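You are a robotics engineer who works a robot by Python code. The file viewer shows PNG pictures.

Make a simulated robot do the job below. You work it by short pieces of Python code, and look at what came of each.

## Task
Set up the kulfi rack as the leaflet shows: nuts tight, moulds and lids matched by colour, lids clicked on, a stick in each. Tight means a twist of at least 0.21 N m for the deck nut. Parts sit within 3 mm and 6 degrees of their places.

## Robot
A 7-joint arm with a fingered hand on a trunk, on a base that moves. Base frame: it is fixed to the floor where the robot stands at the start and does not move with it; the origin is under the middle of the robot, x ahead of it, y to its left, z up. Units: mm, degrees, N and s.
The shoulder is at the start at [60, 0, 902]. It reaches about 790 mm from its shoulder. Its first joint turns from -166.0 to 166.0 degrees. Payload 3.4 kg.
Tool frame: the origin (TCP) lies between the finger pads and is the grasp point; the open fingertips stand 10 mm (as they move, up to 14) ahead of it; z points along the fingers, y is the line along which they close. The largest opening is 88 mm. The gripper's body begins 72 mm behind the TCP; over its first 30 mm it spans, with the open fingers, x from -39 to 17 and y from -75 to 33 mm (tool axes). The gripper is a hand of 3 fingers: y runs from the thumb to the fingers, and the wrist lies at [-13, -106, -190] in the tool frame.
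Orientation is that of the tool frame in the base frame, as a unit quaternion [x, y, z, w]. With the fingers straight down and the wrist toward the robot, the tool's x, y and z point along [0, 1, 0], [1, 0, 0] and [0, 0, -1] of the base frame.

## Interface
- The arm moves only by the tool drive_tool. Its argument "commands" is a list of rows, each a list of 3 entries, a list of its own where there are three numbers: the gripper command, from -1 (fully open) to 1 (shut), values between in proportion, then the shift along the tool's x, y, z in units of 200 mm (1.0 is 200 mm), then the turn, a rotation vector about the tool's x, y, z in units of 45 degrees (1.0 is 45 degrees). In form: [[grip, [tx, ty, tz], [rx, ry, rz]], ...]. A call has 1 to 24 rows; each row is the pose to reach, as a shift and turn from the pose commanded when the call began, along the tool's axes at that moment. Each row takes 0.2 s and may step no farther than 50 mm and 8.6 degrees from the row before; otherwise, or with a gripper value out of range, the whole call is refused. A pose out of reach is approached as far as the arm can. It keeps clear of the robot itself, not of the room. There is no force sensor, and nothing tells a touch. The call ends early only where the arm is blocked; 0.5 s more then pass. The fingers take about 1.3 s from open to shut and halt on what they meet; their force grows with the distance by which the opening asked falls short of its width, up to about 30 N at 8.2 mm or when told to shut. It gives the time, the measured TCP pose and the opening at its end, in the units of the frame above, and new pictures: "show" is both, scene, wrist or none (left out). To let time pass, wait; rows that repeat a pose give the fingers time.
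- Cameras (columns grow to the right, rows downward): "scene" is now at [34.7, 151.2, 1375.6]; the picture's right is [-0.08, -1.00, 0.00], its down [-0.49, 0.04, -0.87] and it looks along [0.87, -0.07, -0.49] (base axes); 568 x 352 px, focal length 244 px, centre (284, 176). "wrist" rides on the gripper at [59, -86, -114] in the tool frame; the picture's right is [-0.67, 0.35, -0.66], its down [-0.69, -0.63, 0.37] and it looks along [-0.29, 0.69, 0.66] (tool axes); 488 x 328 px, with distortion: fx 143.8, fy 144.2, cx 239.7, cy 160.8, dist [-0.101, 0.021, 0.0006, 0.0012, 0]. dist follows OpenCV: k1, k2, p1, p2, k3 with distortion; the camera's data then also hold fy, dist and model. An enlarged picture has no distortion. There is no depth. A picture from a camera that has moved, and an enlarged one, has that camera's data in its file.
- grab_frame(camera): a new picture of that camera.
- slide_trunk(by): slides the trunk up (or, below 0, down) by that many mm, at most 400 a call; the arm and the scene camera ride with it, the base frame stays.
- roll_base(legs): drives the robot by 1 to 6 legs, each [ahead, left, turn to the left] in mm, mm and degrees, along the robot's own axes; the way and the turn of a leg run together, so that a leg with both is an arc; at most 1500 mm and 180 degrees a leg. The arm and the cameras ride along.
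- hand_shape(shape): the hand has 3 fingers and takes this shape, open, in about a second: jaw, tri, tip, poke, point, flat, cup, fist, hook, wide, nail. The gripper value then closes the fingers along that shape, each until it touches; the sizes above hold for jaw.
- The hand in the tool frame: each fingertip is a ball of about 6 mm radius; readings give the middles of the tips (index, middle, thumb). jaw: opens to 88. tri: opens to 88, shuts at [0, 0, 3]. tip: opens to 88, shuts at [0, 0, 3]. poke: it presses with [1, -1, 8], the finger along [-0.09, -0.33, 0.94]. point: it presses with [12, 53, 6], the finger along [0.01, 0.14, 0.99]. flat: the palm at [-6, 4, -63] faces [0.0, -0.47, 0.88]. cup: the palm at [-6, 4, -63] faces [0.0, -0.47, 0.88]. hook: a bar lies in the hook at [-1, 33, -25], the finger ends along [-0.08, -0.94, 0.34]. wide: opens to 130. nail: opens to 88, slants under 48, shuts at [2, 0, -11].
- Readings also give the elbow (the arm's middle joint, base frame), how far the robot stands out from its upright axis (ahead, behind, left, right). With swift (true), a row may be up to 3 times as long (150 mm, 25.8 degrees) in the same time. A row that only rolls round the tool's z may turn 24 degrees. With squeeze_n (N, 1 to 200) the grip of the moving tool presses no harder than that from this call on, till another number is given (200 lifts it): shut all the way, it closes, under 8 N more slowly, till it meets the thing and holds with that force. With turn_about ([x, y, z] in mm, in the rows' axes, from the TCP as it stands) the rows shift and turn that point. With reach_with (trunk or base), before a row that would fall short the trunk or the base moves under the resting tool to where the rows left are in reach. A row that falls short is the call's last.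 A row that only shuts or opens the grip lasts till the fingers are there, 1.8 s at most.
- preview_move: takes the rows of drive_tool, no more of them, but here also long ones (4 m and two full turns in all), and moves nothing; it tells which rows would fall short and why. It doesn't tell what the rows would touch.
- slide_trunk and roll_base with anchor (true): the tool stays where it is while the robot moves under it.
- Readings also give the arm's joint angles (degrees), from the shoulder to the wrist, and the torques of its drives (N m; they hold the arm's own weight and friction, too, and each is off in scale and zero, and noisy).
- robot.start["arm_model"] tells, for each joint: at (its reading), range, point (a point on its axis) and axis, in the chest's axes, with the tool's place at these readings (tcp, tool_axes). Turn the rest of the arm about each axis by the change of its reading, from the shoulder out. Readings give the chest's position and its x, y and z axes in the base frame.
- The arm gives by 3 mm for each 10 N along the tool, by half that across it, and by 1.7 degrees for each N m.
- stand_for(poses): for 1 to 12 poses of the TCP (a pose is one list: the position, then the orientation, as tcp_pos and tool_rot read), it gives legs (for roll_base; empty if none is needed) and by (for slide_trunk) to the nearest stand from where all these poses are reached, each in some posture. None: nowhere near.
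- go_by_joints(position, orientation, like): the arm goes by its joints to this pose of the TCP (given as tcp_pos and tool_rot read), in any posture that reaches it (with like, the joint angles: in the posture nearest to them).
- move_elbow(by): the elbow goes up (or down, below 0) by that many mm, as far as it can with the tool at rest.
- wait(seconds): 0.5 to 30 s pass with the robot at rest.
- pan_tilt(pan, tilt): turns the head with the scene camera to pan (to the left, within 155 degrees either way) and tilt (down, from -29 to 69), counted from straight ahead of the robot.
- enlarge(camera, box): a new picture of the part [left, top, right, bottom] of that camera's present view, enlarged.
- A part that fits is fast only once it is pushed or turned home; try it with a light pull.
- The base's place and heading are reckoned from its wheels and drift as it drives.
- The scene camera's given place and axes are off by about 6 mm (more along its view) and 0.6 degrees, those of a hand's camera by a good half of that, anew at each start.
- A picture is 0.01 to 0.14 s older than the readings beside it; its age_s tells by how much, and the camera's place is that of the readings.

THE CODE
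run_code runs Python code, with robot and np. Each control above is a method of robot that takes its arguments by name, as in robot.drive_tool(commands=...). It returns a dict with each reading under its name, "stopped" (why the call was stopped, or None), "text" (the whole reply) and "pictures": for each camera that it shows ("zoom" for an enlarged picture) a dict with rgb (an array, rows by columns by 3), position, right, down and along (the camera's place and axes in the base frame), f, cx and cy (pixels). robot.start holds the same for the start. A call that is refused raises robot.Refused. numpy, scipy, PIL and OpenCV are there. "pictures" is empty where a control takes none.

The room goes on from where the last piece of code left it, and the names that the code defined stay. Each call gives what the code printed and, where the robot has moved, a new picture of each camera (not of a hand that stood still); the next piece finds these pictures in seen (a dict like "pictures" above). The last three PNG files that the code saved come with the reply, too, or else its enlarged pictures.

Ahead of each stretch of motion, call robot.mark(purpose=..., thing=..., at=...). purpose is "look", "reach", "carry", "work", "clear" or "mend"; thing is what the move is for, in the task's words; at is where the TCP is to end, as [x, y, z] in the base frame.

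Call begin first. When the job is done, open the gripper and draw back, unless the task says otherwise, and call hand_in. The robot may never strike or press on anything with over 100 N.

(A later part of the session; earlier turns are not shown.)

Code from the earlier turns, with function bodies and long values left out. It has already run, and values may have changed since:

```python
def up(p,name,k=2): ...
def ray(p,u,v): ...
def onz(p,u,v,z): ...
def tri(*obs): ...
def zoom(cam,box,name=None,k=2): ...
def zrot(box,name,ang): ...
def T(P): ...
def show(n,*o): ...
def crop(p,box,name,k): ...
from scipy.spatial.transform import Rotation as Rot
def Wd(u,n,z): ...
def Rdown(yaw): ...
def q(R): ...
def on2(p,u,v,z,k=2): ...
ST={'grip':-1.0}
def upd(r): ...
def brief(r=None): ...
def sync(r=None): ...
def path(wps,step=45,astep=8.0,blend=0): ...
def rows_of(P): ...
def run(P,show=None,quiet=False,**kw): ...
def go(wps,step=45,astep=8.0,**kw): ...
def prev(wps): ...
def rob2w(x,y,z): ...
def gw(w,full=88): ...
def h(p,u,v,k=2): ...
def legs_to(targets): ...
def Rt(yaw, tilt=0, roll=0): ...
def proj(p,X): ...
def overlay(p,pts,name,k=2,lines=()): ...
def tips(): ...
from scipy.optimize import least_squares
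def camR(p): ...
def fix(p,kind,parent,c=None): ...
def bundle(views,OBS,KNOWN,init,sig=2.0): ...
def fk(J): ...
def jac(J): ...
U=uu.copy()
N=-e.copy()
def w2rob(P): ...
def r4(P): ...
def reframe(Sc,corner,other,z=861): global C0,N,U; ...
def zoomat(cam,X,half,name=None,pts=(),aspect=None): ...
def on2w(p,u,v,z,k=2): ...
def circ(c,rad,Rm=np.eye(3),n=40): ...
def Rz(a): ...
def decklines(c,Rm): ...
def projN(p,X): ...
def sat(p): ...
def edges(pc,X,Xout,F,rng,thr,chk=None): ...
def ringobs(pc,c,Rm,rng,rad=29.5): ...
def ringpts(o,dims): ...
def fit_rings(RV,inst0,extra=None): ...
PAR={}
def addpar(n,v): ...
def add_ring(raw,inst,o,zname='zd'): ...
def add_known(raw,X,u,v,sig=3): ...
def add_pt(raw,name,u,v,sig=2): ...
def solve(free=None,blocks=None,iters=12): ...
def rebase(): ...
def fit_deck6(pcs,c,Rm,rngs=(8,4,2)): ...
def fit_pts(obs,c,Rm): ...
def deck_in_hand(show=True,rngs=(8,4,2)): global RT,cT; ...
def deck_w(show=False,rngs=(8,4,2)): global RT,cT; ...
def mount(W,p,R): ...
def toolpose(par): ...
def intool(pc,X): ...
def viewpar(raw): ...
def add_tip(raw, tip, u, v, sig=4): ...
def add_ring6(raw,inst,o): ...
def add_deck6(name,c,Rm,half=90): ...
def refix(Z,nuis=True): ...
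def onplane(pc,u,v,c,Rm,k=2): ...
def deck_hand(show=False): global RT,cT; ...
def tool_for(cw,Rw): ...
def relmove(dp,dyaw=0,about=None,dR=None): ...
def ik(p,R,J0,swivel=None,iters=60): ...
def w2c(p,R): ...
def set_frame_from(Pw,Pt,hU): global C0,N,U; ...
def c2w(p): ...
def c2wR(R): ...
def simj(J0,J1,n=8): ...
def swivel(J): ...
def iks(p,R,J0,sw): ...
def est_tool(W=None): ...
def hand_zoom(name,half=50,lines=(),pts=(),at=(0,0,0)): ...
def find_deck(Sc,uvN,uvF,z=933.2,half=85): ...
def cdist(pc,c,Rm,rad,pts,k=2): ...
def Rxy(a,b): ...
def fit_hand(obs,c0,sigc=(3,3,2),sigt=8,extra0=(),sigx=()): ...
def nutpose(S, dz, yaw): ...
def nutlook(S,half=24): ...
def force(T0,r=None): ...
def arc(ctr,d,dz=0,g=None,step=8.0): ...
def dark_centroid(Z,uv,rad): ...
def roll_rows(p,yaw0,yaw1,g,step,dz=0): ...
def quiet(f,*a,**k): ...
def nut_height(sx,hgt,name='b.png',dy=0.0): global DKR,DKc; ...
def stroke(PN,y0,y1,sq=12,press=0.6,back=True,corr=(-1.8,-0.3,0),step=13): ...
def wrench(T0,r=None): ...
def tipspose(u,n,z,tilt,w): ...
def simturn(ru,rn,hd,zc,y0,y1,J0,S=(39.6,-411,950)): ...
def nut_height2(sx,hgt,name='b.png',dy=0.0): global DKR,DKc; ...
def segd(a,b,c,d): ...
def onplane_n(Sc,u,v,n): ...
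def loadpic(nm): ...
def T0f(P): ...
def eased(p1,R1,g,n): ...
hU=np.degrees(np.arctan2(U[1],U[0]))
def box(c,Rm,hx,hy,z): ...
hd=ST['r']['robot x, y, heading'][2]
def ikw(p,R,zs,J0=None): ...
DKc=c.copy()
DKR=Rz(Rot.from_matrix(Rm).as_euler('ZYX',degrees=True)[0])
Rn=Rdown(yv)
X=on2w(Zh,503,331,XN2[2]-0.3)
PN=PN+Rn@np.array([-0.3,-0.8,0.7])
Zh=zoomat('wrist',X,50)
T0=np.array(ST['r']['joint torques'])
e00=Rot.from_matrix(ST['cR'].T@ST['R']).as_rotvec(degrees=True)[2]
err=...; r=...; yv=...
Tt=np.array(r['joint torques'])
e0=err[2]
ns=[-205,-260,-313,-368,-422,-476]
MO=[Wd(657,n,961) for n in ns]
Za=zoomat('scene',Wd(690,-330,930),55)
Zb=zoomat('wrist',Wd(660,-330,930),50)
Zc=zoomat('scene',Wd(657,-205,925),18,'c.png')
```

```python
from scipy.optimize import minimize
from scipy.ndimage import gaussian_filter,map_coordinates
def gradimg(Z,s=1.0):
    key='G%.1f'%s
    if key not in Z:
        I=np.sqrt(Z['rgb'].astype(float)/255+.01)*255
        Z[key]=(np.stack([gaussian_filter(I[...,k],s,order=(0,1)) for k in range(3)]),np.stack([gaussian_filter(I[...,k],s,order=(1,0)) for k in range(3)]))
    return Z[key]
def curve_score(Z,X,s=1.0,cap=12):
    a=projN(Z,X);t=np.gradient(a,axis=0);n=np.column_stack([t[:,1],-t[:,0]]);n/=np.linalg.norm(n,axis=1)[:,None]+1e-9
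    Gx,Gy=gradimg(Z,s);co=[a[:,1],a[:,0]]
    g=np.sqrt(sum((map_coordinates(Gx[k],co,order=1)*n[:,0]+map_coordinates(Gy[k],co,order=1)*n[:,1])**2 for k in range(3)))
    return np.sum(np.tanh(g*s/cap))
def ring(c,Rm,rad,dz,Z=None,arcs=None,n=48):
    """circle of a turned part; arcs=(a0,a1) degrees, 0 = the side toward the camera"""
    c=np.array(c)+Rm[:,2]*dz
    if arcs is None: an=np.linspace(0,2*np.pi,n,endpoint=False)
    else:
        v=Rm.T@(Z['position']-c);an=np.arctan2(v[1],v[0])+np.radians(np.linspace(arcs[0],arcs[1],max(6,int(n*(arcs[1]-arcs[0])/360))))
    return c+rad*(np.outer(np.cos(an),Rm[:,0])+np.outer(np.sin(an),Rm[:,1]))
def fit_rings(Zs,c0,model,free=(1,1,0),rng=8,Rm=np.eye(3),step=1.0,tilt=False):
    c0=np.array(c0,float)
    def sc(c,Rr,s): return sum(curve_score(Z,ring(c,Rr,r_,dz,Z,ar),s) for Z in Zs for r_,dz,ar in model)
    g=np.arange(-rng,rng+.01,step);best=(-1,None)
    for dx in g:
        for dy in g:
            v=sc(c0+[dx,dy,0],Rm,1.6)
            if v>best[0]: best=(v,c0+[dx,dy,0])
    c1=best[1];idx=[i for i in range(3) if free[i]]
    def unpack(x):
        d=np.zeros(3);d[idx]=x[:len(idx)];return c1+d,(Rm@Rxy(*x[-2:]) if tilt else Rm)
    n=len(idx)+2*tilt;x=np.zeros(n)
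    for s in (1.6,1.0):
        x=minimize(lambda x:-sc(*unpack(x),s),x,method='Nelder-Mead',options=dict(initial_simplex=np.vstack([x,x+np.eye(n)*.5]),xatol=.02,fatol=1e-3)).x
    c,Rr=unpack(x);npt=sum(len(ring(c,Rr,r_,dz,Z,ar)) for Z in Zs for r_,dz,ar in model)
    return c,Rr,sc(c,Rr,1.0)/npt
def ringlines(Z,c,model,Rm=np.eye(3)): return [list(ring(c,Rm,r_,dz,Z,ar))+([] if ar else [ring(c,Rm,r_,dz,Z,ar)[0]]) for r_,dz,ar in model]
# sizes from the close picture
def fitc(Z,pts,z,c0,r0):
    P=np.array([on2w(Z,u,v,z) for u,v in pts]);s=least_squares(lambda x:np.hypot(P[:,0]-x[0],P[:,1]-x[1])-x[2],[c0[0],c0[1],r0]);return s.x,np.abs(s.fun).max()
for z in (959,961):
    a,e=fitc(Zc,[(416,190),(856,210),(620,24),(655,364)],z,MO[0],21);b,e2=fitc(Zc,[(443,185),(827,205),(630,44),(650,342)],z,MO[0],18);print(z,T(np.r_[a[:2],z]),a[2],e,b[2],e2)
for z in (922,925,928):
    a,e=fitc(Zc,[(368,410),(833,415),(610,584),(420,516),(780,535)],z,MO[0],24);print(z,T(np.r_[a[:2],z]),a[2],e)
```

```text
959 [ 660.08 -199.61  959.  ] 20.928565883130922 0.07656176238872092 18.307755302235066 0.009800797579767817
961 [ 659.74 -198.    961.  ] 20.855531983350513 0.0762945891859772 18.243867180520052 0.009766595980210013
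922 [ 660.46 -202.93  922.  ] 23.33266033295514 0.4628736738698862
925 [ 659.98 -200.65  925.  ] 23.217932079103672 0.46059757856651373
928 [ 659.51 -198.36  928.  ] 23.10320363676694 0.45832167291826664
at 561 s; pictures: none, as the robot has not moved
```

```python
MRIM=[(20.9,0,None),(18.3,0,None)]
Za=zoomat('scene',Wd(660,-335,960),62);Zb=zoomat('wrist',Wd(660,-310,950),62)
MO=[]
for n in ns:
    c1,_,s=fit_rings([Za],Wd(660,n+6,959.5),MRIM,rng=5)
    c2,_,s2=fit_rings([Za,Zb],c1,MRIM,free=(1,1,1),rng=0)
    print(T(c1),round(s,2),T(c2),round(s2,2));MO.append(c2)
overlay(Za,MO,'a.png',lines=sum([ringlines(Za,m,MRIM) for m in MO],[]))
overlay(Zb,MO,'b.png',lines=sum([ringlines(Zb,m,MRIM+[(23.2,-33,(-100,100)),(23.2,-36.5,(-90,90))]) for m in MO],[]))
Zd=zoomat('scene',DKc,90);c,Rm=fit_deck6([Zd],DKc+14*U+3*N,DKR,(14,8,4,2));overlay(Zd,[],'c.png',lines=decklines(c,Rm));print(T(c),hU)
```

```text
[ 659.71 -199.57  959.5 ] 0.98 [ 659.4  -198.34  961.06] 0.49
[ 660.17 -253.31  959.5 ] 0.96 [ 661.1  -257.88  954.02] 0.51
[ 660.41 -308.54  959.5 ] 0.92 [ 660.33 -308.4   959.63] 0.76
[ 661.2  -362.17  959.5 ] 0.89 [ 660.96 -361.83  959.79] 0.9
[ 661.56 -416.08  959.5 ] 0.9 [ 661.46 -415.74  959.77] 0.89
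[ 662.4  -469.64  959.5 ] 0.9 [ 662.29 -468.95  960.07] 0.91
n [281] rms 0.13273010562369422 c [1129.2  -362.39  933.73] ypr [-12.8    0.03   0.  ]
[917.21 -71.75 933.73] -11.142951319680185
at 561 s; pictures: a.png, b.png, c.png
```

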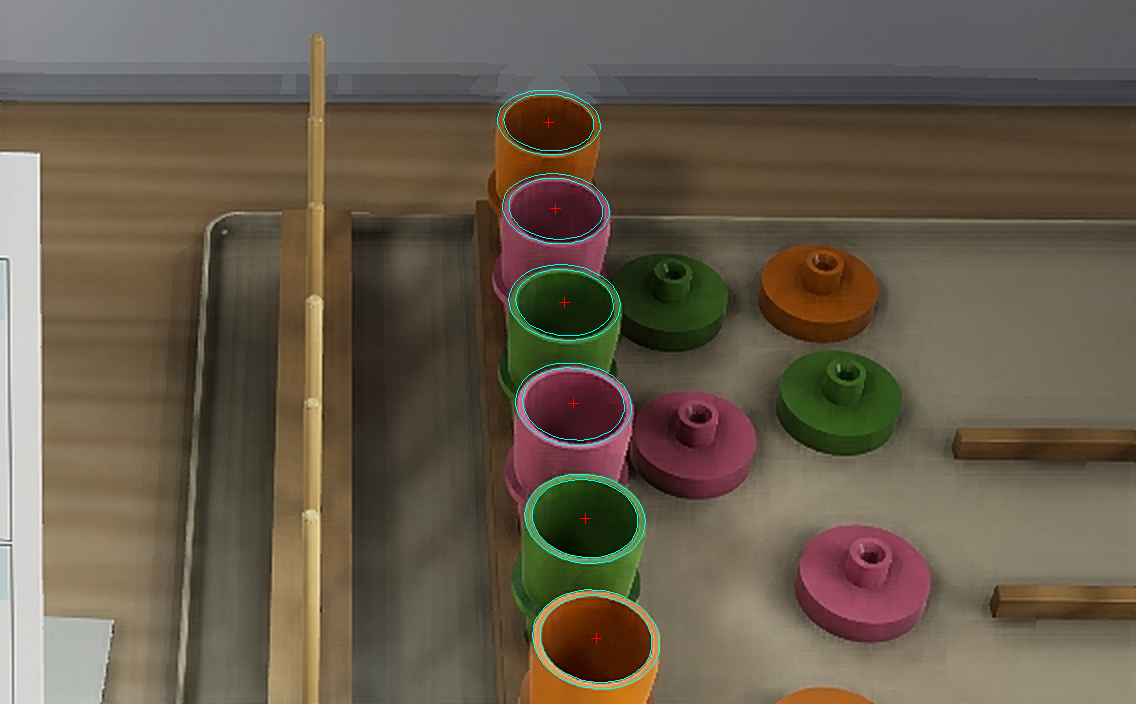

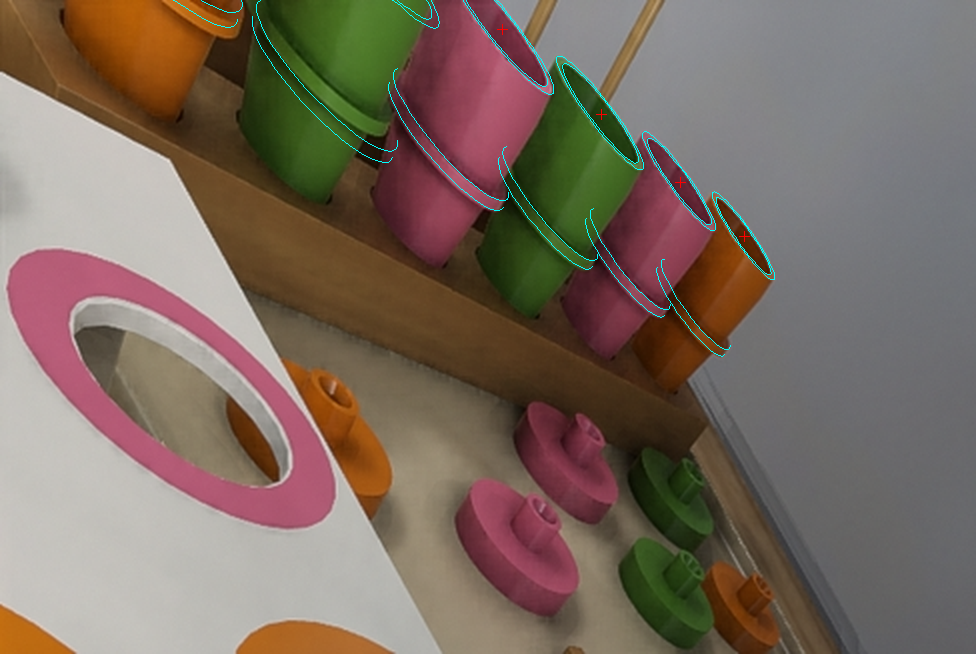

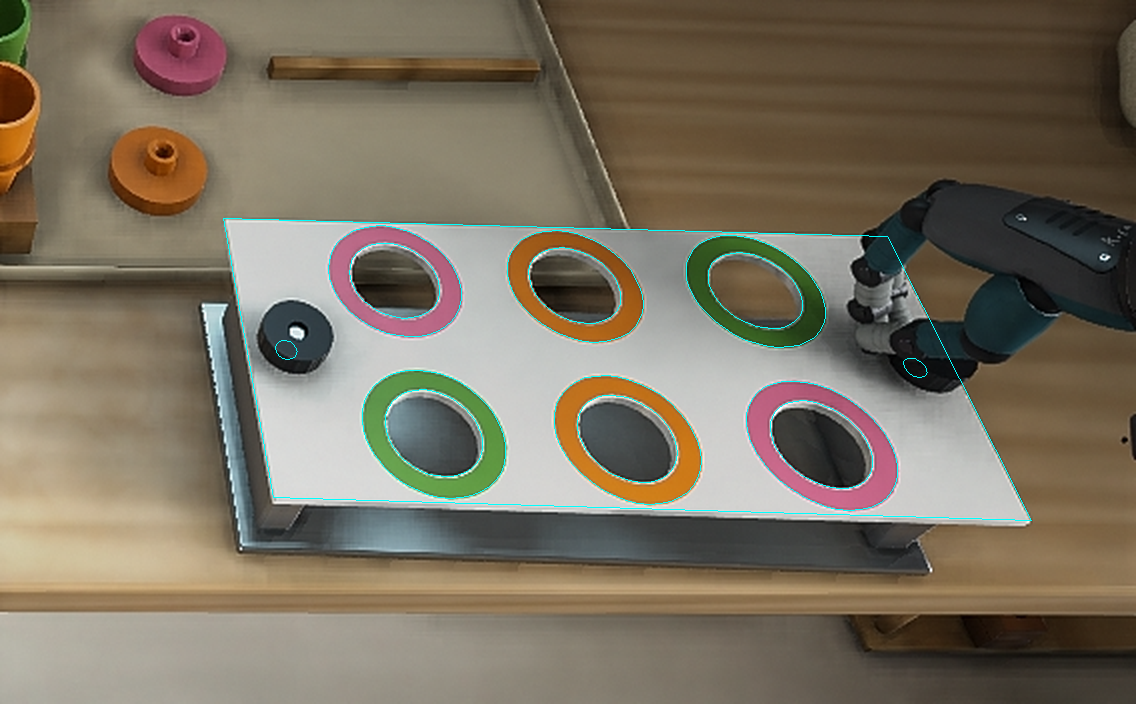

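```python
DKc=np.r_[c[:2]+(c-Zd['position'])[:2]/(c-Zd['position'])[2]*(933.2-c[2]),933.2];DKR=Rz(Rot.from_matrix(Rm).as_euler('ZYX',degrees=True)[0])
MO=[fit_rings([Za],Wd(660,n+6,959.7),MRIM,rng=5)[0] for n in ns];print([T(m).round(1) for m in MO])
def flow(pts,R1=None,g1=None,step=45,v0=20,v1=20,rad=45,rot=(0.1,0.9),gs=(0.1,0.5),astep=7.5):
    """rounded polyline from the commanded pose through pts; turn and grip change spread over parts of the way"""
    P=[ST['cp'].copy()]+[np.array(p,float) for p in pts];R0=ST['cR'];g0=ST['grip'];R1=R0 if R1 is None else R1;g1=g0 if g1 is None else g1
    D=[P[0]];rads=rad if hasattr(rad,'__len__') else [rad]*len(P)
    for i in range(1,len(P)-1):
        a,b=P[i-1]-P[i],P[i+1]-P[i];la,lb=np.linalg.norm(a),np.linalg.norm(b)
        ra=min(rads[i-1],la*(1 if i==1 else .5));rb=min(rads[i-1]*1.6,lb*(1 if i==len(P)-2 else .5))
        if i==len(P)-2 and i>1: ra=min(rads[i-1]*1.6,la*.5);rb=min(rads[i-1],lb)
        A,B=P[i]+a/la*ra,P[i]+b/lb*rb
        D+=[(1-t)**2*A+2*t*(1-t)*P[i]+t*t*B for t in np.linspace(0,1,17)]
    D=np.array(D+[P[-1]]);s=np.r_[0,np.cumsum(np.linalg.norm(np.diff(D,axis=0),axis=1))];L=s[-1]
    rv=Rot.from_matrix(R0.T@R1).as_rotvec();ang=np.degrees(np.linalg.norm(rv))
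    x=np.linspace(0,L,600);v=np.minimum(step,np.minimum(np.sqrt(v0**2+30*x),np.sqrt(v1**2+30*(L-x))))
    inrot=(x>=rot[0]*L-step)&(x<=rot[1]*L+step)
    if ang>1e-3: v=np.where(inrot,np.minimum(v,astep*(rot[1]-rot[0])*L/ang),v)
    tt=np.r_[0,np.cumsum(np.diff(x)/v[1:])];n=int(np.ceil(tt[-1]));xs=np.interp(np.arange(1,n+1)*tt[-1]/n,tt,x);out=[]
    for xi in xs:
        p=np.array([np.interp(xi,s,D[:,k]) for k in range(3)]);f=np.clip((xi/L-rot[0])/(rot[1]-rot[0]),0,1)
        out.append((p,R0@Rot.from_rotvec(rv*f).as_matrix(),g1 if xi/L>=gs[0] else g0))
    return out
def prevP(P):
    for i in range(0,1): print(robot.preview_move(commands=rows_of(P[::max(1,int(np.ceil(len(P)/23)))]+[P[-1]]))['text'].split('\n')[0])
UP=np.array([0,0,1.])
def mould_pose(top,yaw,tilt=0,depth=17):
    R=Rt(hd+yaw,tilt);return np.array(top)-UP*depth-R@np.array([-1.5,0,3.]),R
pg,Rg=mould_pose(MO[0],55)
P=flow([ST['cp']+UP*60,pg+UP*75,pg+UP*36],Rg,gw(56),v0=12,gs=(0.05,0));prevP(P);print(len(P))
robot.mark(purpose='reach',thing='orange mould',at=[round(float(x),1) for x in pg])
run(P,squeeze_n=10);print(ST['r']['fingertips'],T(ST['r']['elbow']))
def look_ring(X,model,half=60,name='a.png',free=(1,1,0),rng=6,cam='wrist'):
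    Z=zoomat(cam,X,half);c,_,s=fit_rings([Z],X,model,free=free,rng=rng)
    if name: overlay(Z,tips()+[c],name,lines=ringlines(Z,c,model))
    return c,s,Z
c1,s,Zh=look_ring(MO[0],MRIM);print(c1-MO[0],s,intool(Zh,c1),ST['cp']-est_tool()[0])
```

```text
[array([ 659.7, -199.4,  959.7]), array([ 660.1, -253.1,  959.7]), array([ 660.4, -308.3,  959.7]), array([ 661.2, -362. ,  959.7]), array([ 661.5, -415.8,  959.7]), array([ 662.4, -469.4,  959.7])]
every row is in reach
12
t 564.3 tcp [897.3, -185.1, 980.2] tab [ 655.41 -200.88  980.2 ] w 58.6 stop None J [-119.2, -28.1, -114.7, 113.1, 10.1, 33.8, -65.5]
["joints allow a turn about the tool's z of: [40.0, -130.0]"]
[[4.2, 33.9, 3.9], [-9.3, 33.7, 2.9], [-0.1, -34.4, 3.3]] [ 824.73  117.49 1306.9 ]
[-0.76 -0.55  0.  ] 0.7173435424901209 [-1.73 -4.54 19.97] [ 3.41 -2.96  1.76]
at 564 s; pictures: scene, wrist, a.png
```

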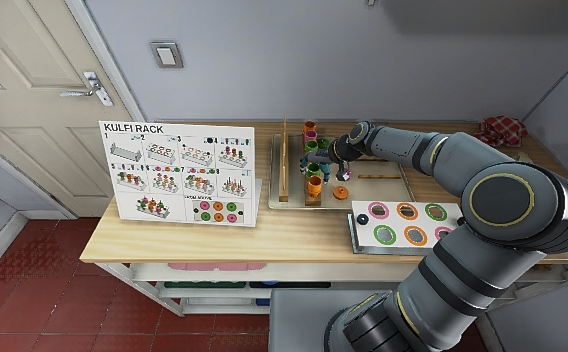

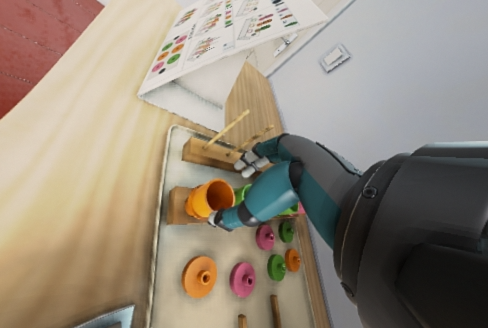

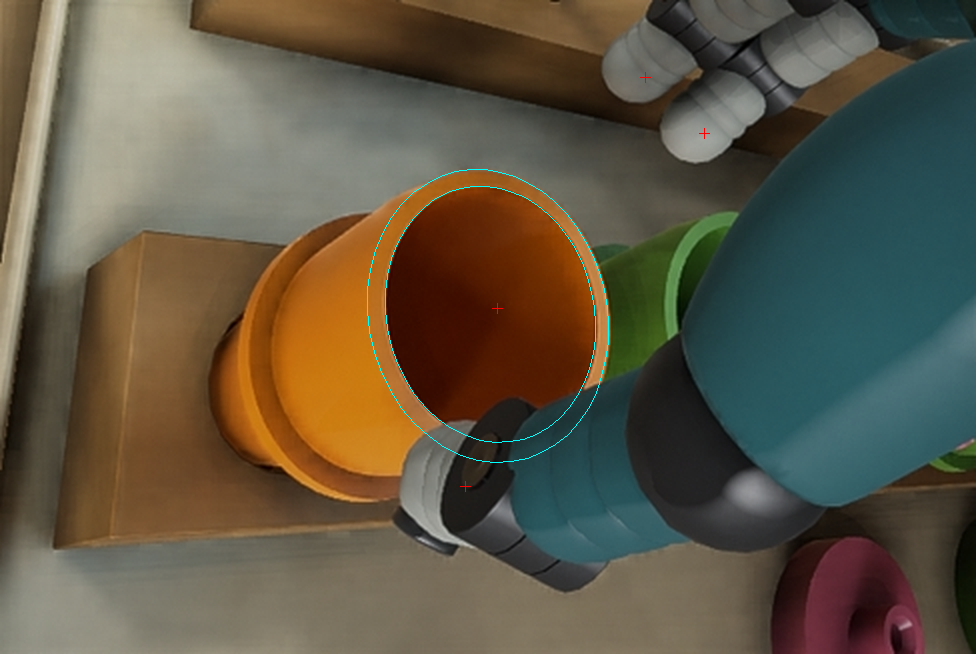

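```python
def HOLE(ix,iy): return DKc+DKR@np.array([81.4*ix,37.7*iy,0])
def L3(p): return [round(float(x),1) for x in p]
def grip_mould(c1,Zh,tilt=0,depth=17,w=56):
    nt=intool(Zh,c1);tgt=np.array([-1.5,0,3.])+ST['cR'].T@UP*depth
    pgc=ST['cp']+ST['cR']@(nt-tgt)
    dz=ST['cp'][2]-pgc[2]
    run([(pgc+UP*dz*.62,ST['cR'],gw(w)),(pgc+UP*dz*.25,ST['cR'],gw(w)),(pgc,ST['cR'],gw(w)),(pgc,ST['cR'],1.0)],squeeze_n=10,quiet=True)
    print('grip',ST['r']['grip_width'],ST['r']['fingertips'],ST['cp']-ST['p']);return tgt
tgt=grip_mould(c1,Zh)
c2,s,Zh=look_ring(c1,MRIM,name='a.png',rng=4);print(c2-c1,s,intool(Zh,c2))
```

```text
grip 33.4 [[5.1, 20.2, 3.1], [-8.7, 20.8, 3.2], [-0.5, -26.6, 3.3]] [ 3.73 -2.03  3.93]
[ 3.21 -0.47  0.  ] 0.4290844255231572 [ -1.67  -2.89 -14.79]
at 567 s; pictures: scene, wrist, a.png
```

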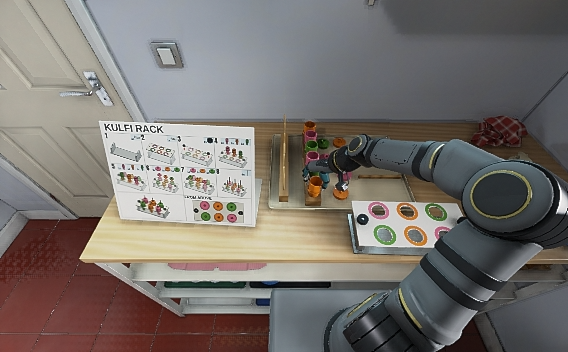

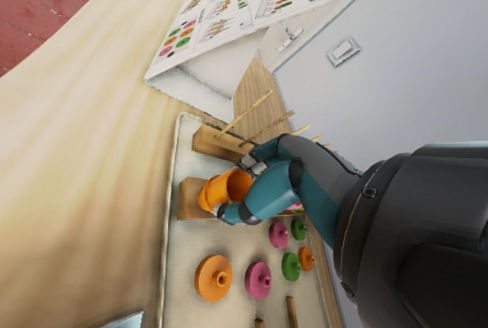

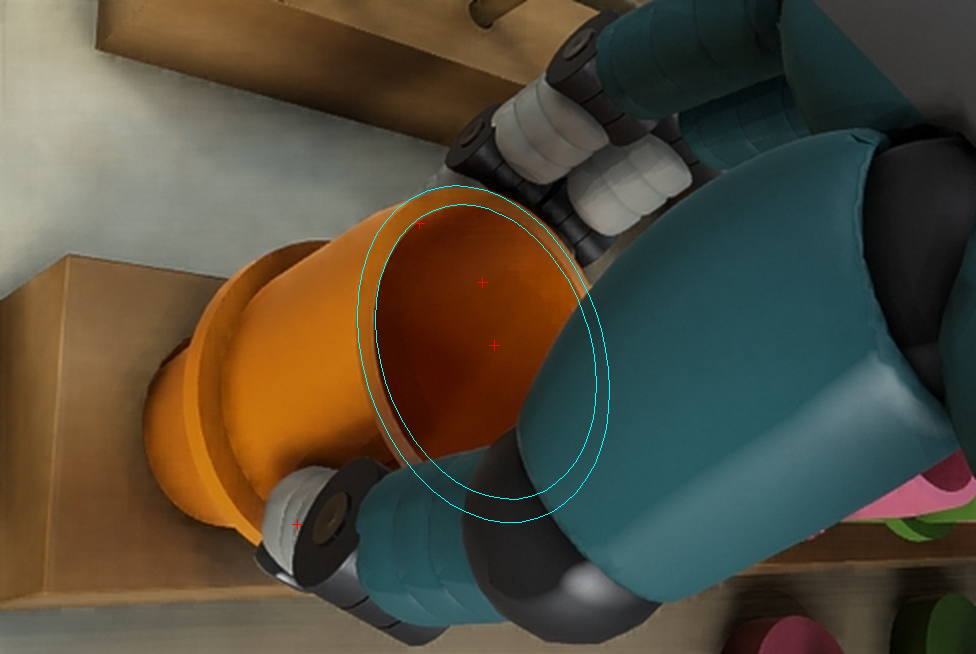

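```python
mT=np.array([-1.6,-3.0,-14.8])
Hh=HOLE(0,1);Rp=Rt(hd+50,0)
ph=Hh+UP*(12+94)-Rp@mT
P=flow([ST['cp']+UP*100,ph+UP*18,ph],Rp,None,v0=12,v1=15,rad=[50,18],rot=(.3,.9));prevP(P)
robot.mark(purpose='carry',thing='orange mould',at=L3(Hh+UP*36.5-Rp@mT))
run(P);print(ST['r']['fingertips'],ST['cp']-ST['p'])
pe,Re=est_tool();top=pe+Re@mT
MBODY=[(20.9,0,None),(18.3,0,None),(23.2,-33,(-110,110)),(23.2,-36.5,(-85,85))]
Zh=zoomat('wrist',top-UP*55,70);overlay(Zh,[Hh],'a.png',lines=ringlines(Zh,top,MBODY+[(15,-90,None)])+[circ(Hh,20)])
Zs=zoomat('scene',top-UP*55,40);overlay(Zs,[Hh],'b.png',lines=ringlines(Zs,top,MBODY+[(15,-90,None)])+[circ(Hh,20)])
```

```text
every row is in reach
t 569.4 tcp [1131.9, -321.9, 1023.0] tab [ 912.02 -112.   1023.  ] w 31.5 stop None J [-76.7, -30.8, -110.1, 104.1, 9.5, 62.3, -91.3]
["joints allow a turn about the tool's z of: [70.0, -120.0]"]
[[5.1, 19.5, 4.3], [-10.4, 20.8, 3.1], [-0.5, -26.6, 3.3]] [ 2.89 -2.18  1.4 ]
at 569 s; pictures: scene, wrist, a.png, b.png
```

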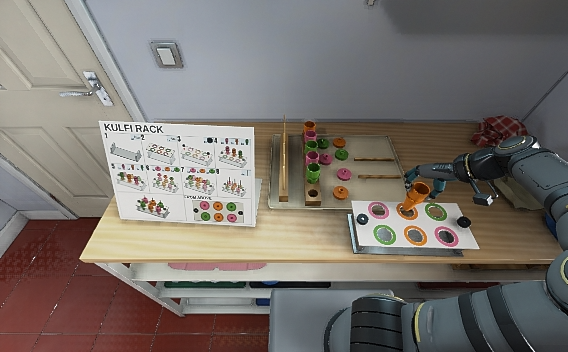

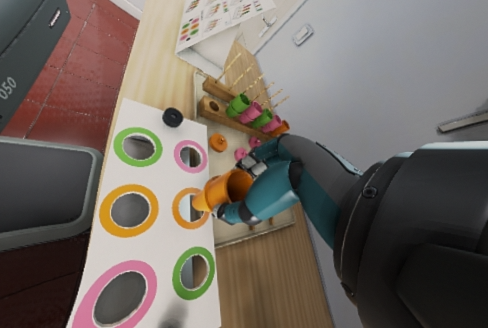

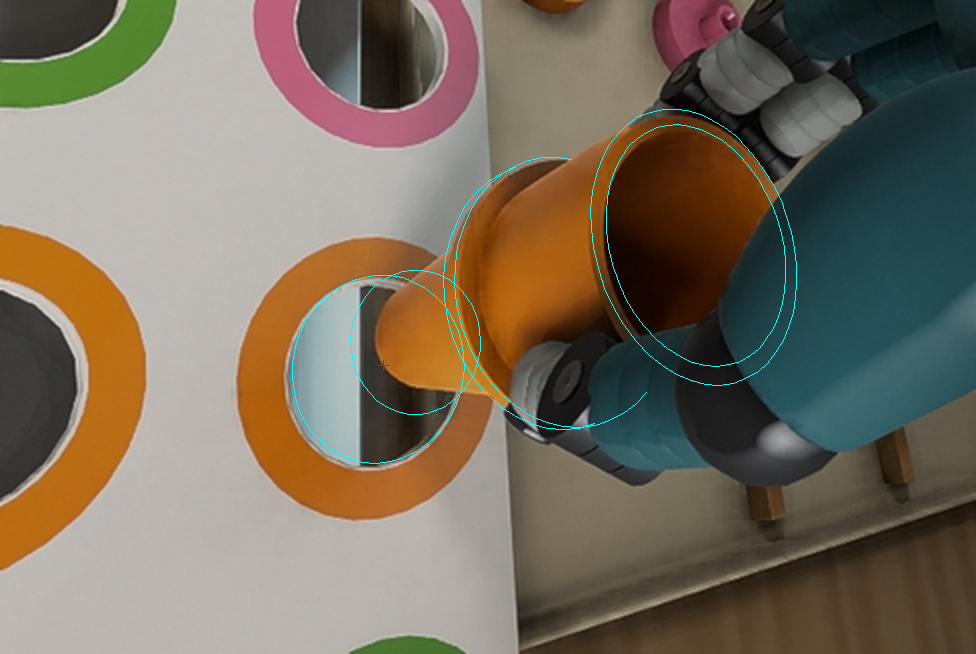

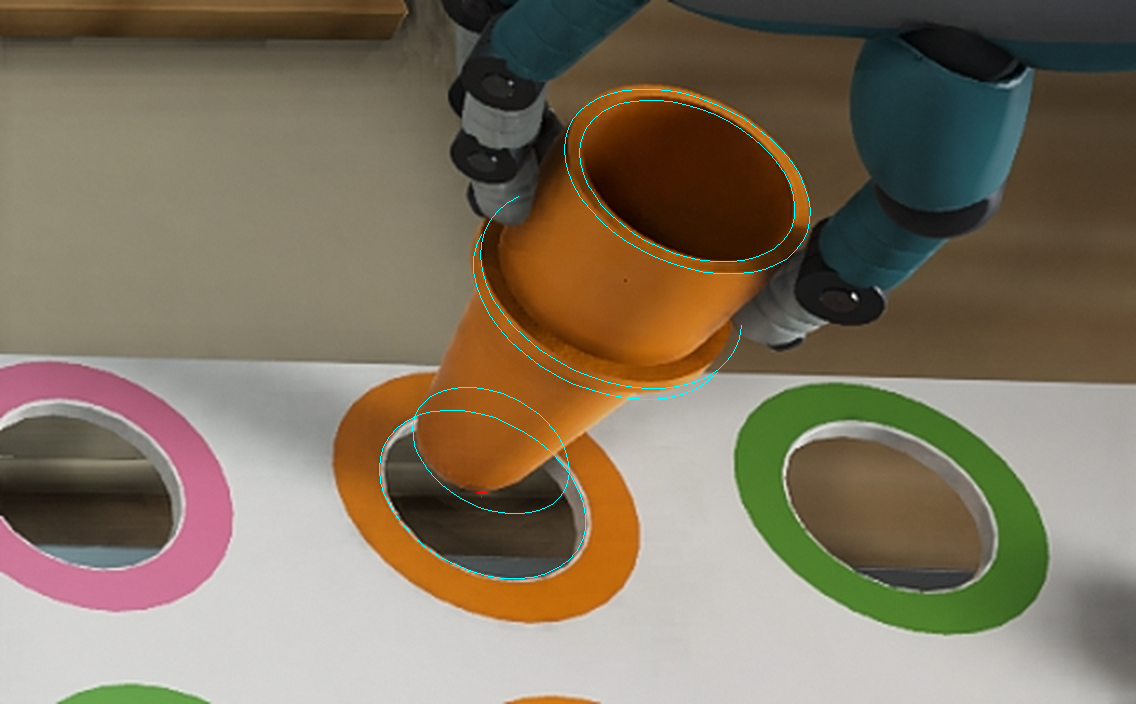

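```python
MBODY=[(20.9,0,None),(18.3,0,None),(23.2,-33,(-110,110)),(23.2,-36.5,(-85,85))]
def tiltof(Rr): return np.degrees(Rr[:2,2])
def hole_fit(Zs_,Hh):
    return fit_rings(Zs_,Hh,[(20,0,(-100,100)),(30.2,0,(-130,130))],free=(1,1,1),rng=2)
cm,Rmm,s=fit_rings([Zh,Zs],top,MBODY,free=(1,1,1),rng=2,tilt=True);print(cm-top,tiltof(Rmm),s)
print(PAR['ddims'])
Zw=zoomat('wrist',DKc,170);Zd=zoomat('scene',DKc,90)
for Zz in ([Zw],[Zd],[Zw,Zd]): cd,Rd=fit_deck6(Zz,DKc,DKR)
print(DKc)
overlay(Zh,[Hh],'a.png',lines=ringlines(Zh,cm,MBODY+[(10.5,-91,None)],Rmm)+[circ(cd+Rd@[0,37.7,0],20)])
overlay(Zs,[Hh],'b.png',lines=ringlines(Zs,cm,MBODY+[(10.5,-91,None)],Rmm)+[circ(cd+Rd@[0,37.7,0],20)])
```

```text
[ 1.07  0.53 -0.66] [ 0.86 -2.33] 0.6633051725202025
[81.51 37.77 29.45]
n [257] rms 0.16588700336333884 c [1129.72 -363.78  933.11] ypr [-12.89  -0.13  -0.11]
n [275] rms 0.15057587142270962 c [1129.34 -362.56  934.  ] ypr [-12.8    0.03  -0.03]
n [256, 276] rms 0.6324966811896615 c [1129.61 -363.11  933.61] ypr [-12.97  -0.09  -0.33]
[1129.57 -362.16  933.2 ]
at 569 s; pictures: a.png, b.png
```

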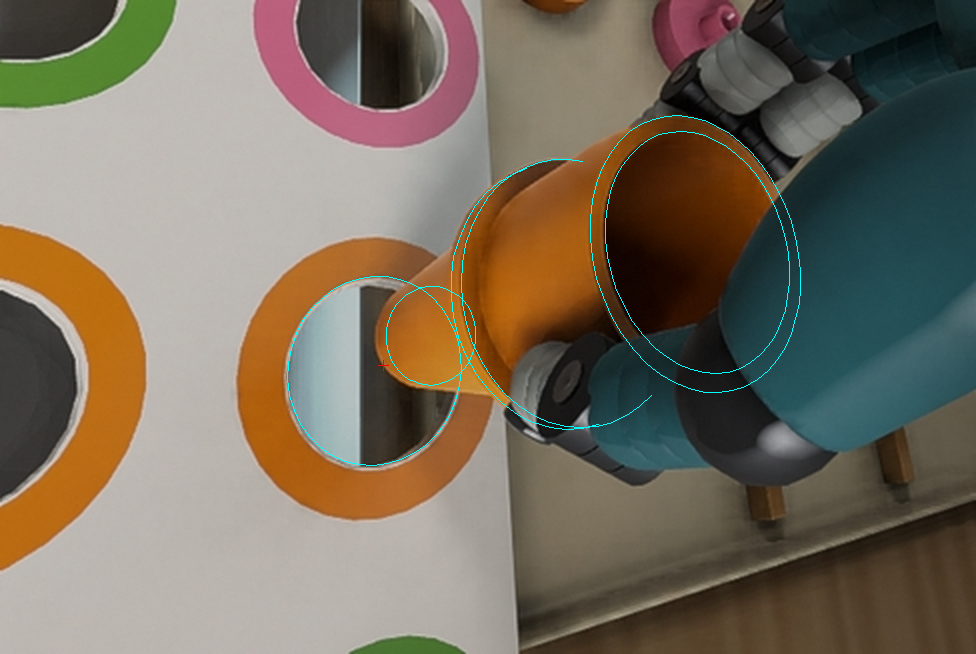

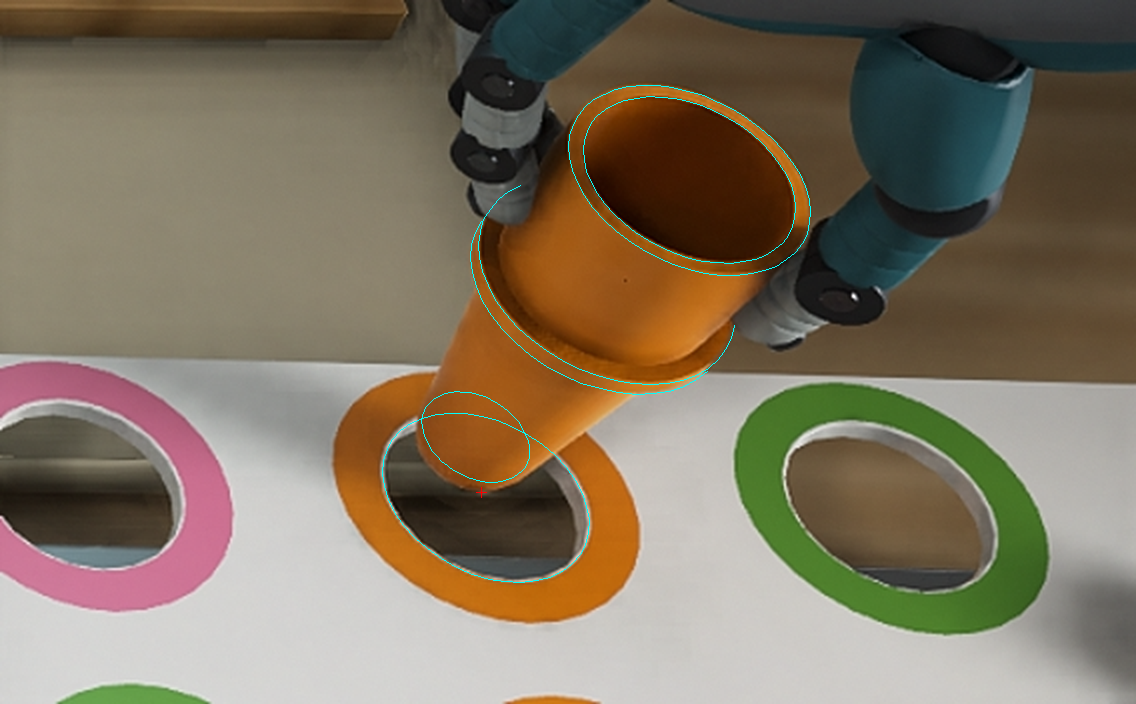

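```python
DKc=np.array([1129.5,-362.8,933.4]);DKR=Rz(-12.85)
def seat_mould(cm,Rmm,Hh,extra=0.8):
    col=cm+Rmm@np.array([0,0,-36.5]);d=Hh-col;d[2]-=extra;p0=ST['cp'].copy();p1=p0+d;print('shift',d)
    T1=np.array(ST['r']['joint torques']);dz=-d[2]
    run([(p1+UP*dz*f,ST['cR'],1.0) for f in (.75,.42,.17,.05,0)],quiet=True)
    print(ST['r']['fingertips'],ST['cp']-ST['p'],force(T1))
Hh=cd+Rd@[0,37.7,0]
seat_mould(cm,Rmm,Hh)
top=Hh+UP*36.5
Zs=zoomat('scene',top-UP*20,30);Zh=zoomat('wrist',top-UP*25,65)
c2,R2,s=fit_rings([Zs],top,MBODY,free=(1,1,0),rng=2);print(c2-top,s)
overlay(Zs,[],'a.png',lines=ringlines(Zs,top,MBODY));overlay(Zh,[],'b.png',lines=ringlines(Zh,top,MBODY))
```

```text
shift [  2.38  -5.11 -67.27]
[[5.1, 19.5, 4.3], [-10.4, 20.8, 3.1], [-0.5, -26.6, 3.3]] [ 3.16 -1.99  1.73] [-1.    0.57 -0.34]
[-0.21 -1.31  0.  ] 0.6517027545274181
at 571 s; pictures: scene, wrist, a.png, b.png
```

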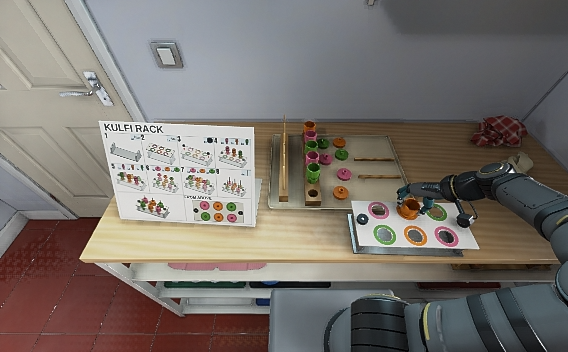

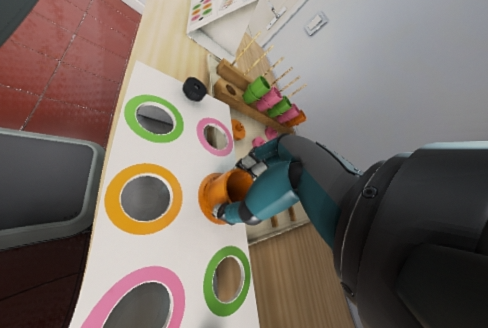

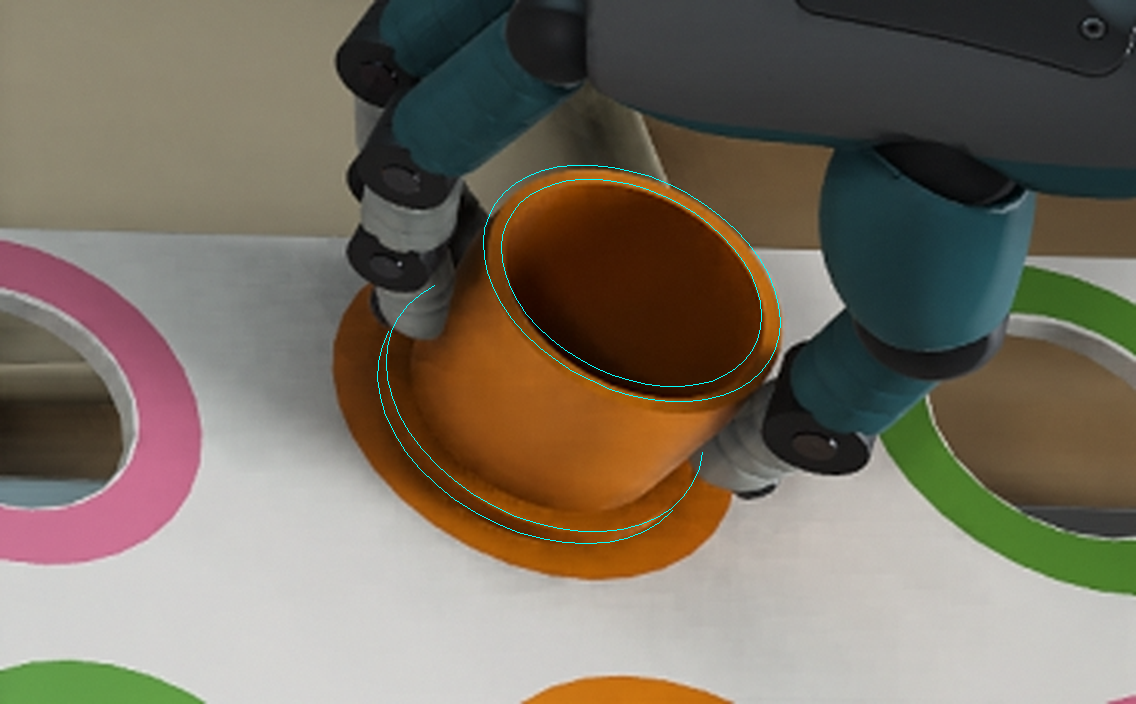

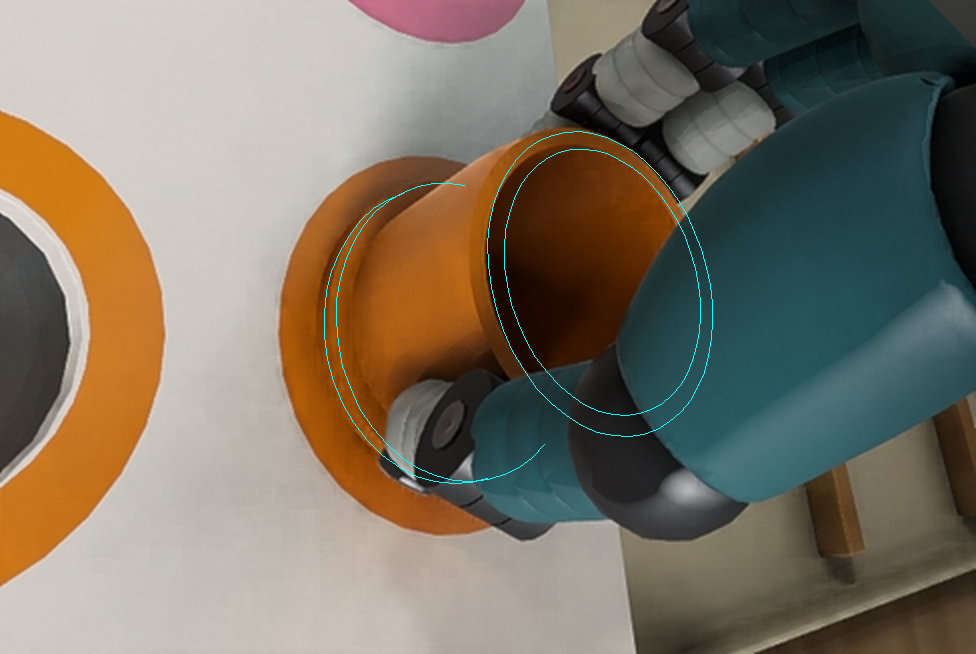

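```python
OFF=np.array([3.2,-2.2,1.8])
def mould_pose(top,yaw,tilt=0,depth=17):
    R=Rt(hd+yaw,tilt);return np.array(top)-UP*depth-R@np.array([-1.5,-1.8,3.]),R
def to_mould(i,name,yaw=55,tilt=0,lift=62,prevname=None,w=56):
    global c1,Zh
    pg,Rg=mould_pose(MO[i],yaw,tilt);pg=pg+OFF
    p0=ST['cp'].copy()
    robot.mark(purpose='clear',thing=prevname,at=L3(p0+UP*45))
    run([(p0,ST['cR'],gw(w))],quiet=True)
    P=flow([p0+UP*lift,pg+UP*68,pg+UP*36],Rg,gw(w),v0=16,v1=18,rad=[32,28],rot=(.2,.85))
    robot.mark(purpose='reach',thing=name,at=L3(pg-OFF))
    run(P);print(ST['r']['fingertips'],T(ST['r']['elbow']))
    c1,s,Zh=look_ring(MO[i],MRIM);print(c1-MO[i],s,intool(Zh,c1),ST['cp']-est_tool()[0])
def check_moulds(hs,name='b.png'):
    Zs=zoomat('scene',DKc+UP*20,62);ls=[]
    cd,Rd=quiet(fit_deck6,[zoomat('scene',DKc,90)],DKc,DKR)
    for ix,iy in hs:
        top=cd+Rd@np.array([81.5*ix,37.8*iy,36.5]);c2,R2,s=fit_rings([Zs],top,MBODY,free=(1,1,0),rng=2);print((ix,iy),(c2-top).round(1),round(s,2));ls+=ringlines(Zs,top,MBODY)
    print('deck',cd-DKc);overlay(Zs,[],name,lines=ls)
to_mould(1,'green mould',prevname='orange mould')
check_moulds([(0,1)])
```

```text
t 574.4 tcp [908.5, -134.9, 980.3] tab [ 656.7 -252.3  980.3] w 57.9 stop None J [-130.9, -37.0, -121.9, 99.0, -0.5, 37.7, -57.4]
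["joints allow a turn about the tool's z of: [40.0, -90.0]"]
[[4.9, 33.4, 3.8], [-10.2, 34.1, 4.0], [0.0, -35.5, 3.4]] [ 832.12   80.47 1281.5 ]
[-0.62 -1.23  0.  ] 0.6821490986459352 [-1.96 -2.71 19.68] [ 4.62 -1.61  3.66]
(0, 1) [-0.3 -0.8  0. ] 0.84
deck [-0.54  0.05  0.75]
at 574 s; pictures: scene, wrist, a.png, b.png
```

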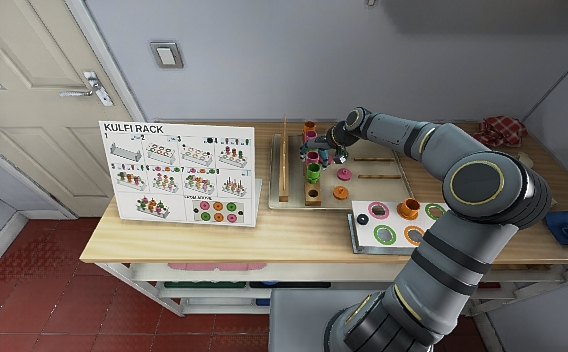

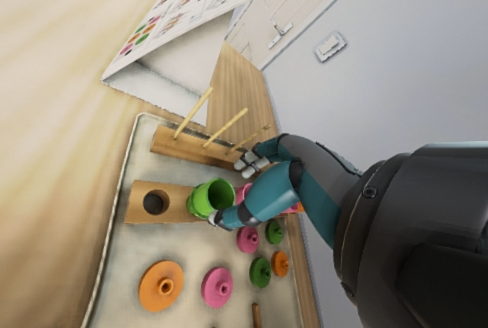

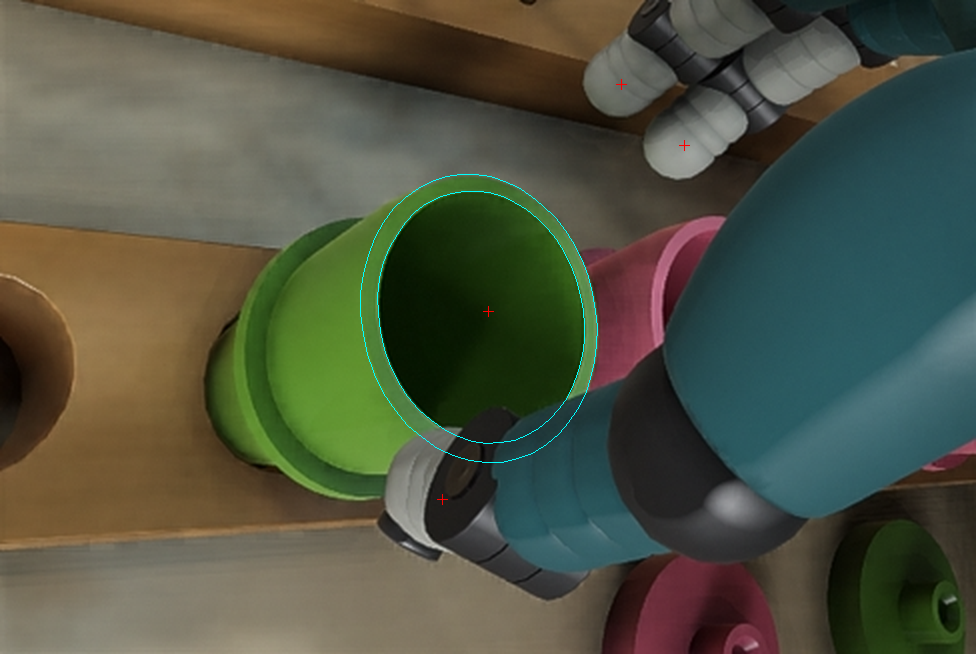

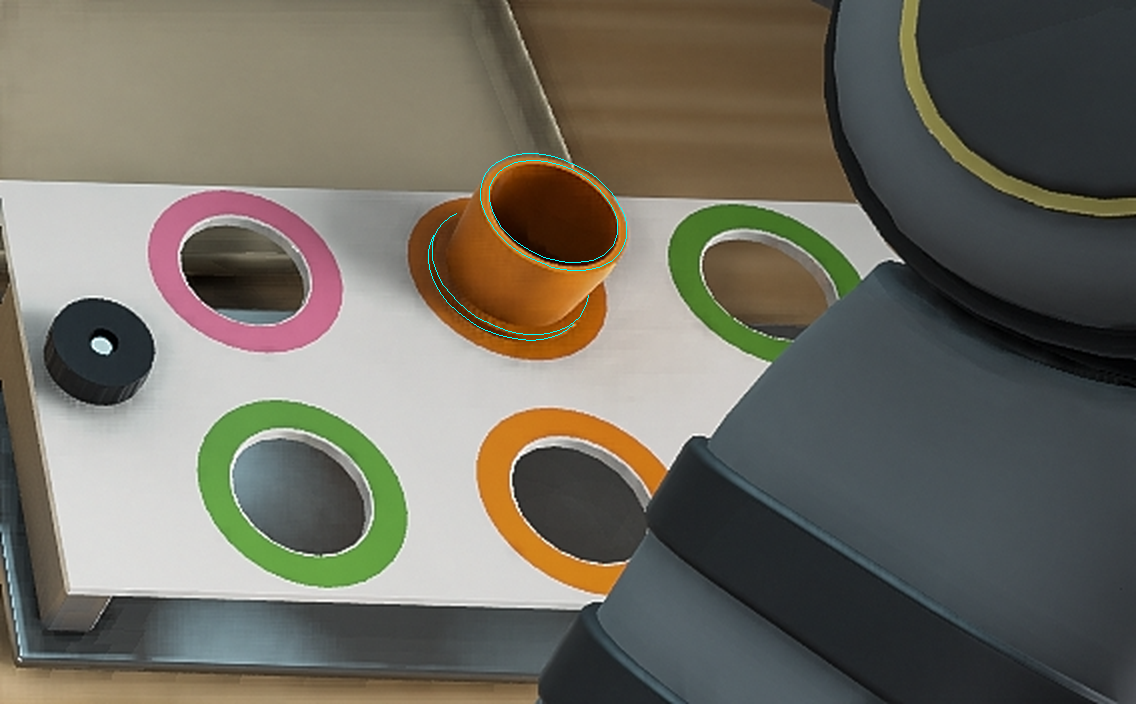

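```python
def grip_mould(c1,Zh,depth=17,w=56):
    nt=intool(Zh,c1);tgt=np.array([-1.5,-1.8,3.])+ST['cR'].T@UP*depth
    pgc=ST['cp']+ST['cR']@(nt-tgt)
    dz=ST['cp'][2]-pgc[2]
    run([(pgc+UP*dz*.62,ST['cR'],gw(w)),(pgc+UP*dz*.25,ST['cR'],gw(w)),(pgc,ST['cR'],gw(w)),(pgc,ST['cR'],1.0)],squeeze_n=10,quiet=True)
    print('grip',ST['r']['grip_width'],ST['r']['fingertips'],ST['cp']-ST['p']);return tgt
def carry_mould(ix,iy,name,tgt,yaw=50,tilt=0,lift=122,via=(),above=30):
    global cm,Rmm,Hh,Zh,Zs,mT
    mT=tgt+[0,-.8,-.5];Hh=HOLE(ix,iy);Rp=Rt(hd+yaw,tilt)
    ph=Hh+UP*(12+94)-Rp@mT+OFF
    P=flow([ST['cp']+UP*lift,*via,ph+UP*above,ph],Rp,None,v0=12,v1=15,rad=[min(60,lift-45)]+[60]*len(via)+[min(above,22)],rot=(.3,.9))
    robot.mark(purpose='carry',thing=name,at=L3(Hh+UP*36.5-Rp@mT))
    r=run(P);print(ST['r']['fingertips'],ST['cp']-ST['p'])
    pe,Re=est_tool();top=pe+Re@mT
    Zh=zoomat('wrist',top-UP*55,70);Zs=zoomat('scene',top-UP*55,40)
    M2=MBODY+[(11,-93,(-70,70))]
    cm,Rmm,s=fit_rings([Zh,Zs],top,M2,free=(1,1,1),rng=3,tilt=True);print('mould',cm-top,tiltof(Rmm),s)
    Hh,_,s=fit_rings([Zh,Zs],Hh,[(20,0,(-100,100)),(29.45,0,(-130,130))],free=(1,1,0),rng=2);print('hole',Hh-HOLE(ix,iy),s)
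    for Z_,nm in((Zh,'a.png'),(Zs,'b.png')): overlay(Z_,[Hh],nm,lines=ringlines(Z_,cm,M2,Rmm)+[circ(Hh,20)])
tgt=grip_mould(c1,Zh)
if ST['r']['grip_width']>28: carry_mould(1,1,'green mould',tgt,yaw=45,above=40)
```

```text
grip 35.0 [[5.4, 20.8, 3.4], [-8.7, 20.5, 3.8], [-0.4, -28.3, 2.8]] [ 2.88 -2.64  2.12]
t 580.1 tcp [1215.8, -345.1, 1024.7] tab [ 998.83 -105.45 1024.7 ] w 32.7 stop None J [-83.1, -38.7, -120.9, 87.9, 4.9, 69.7, -91.2]
["joints allow a turn about the tool's z of: [80.0, -70.0]"]
[[4.7, 20.1, 3.3], [-8.9, 19.1, 3.2], [-0.4, -28.3, 2.8]] [1.95 0.06 2.  ]
mould [-0.89  0.9   0.39] [1.26 0.17] 0.5950131719736182
hole [ 0.02 -0.65  0.  ] 0.8426606307881112
at 580 s; pictures: scene, wrist, a.png, b.png
```

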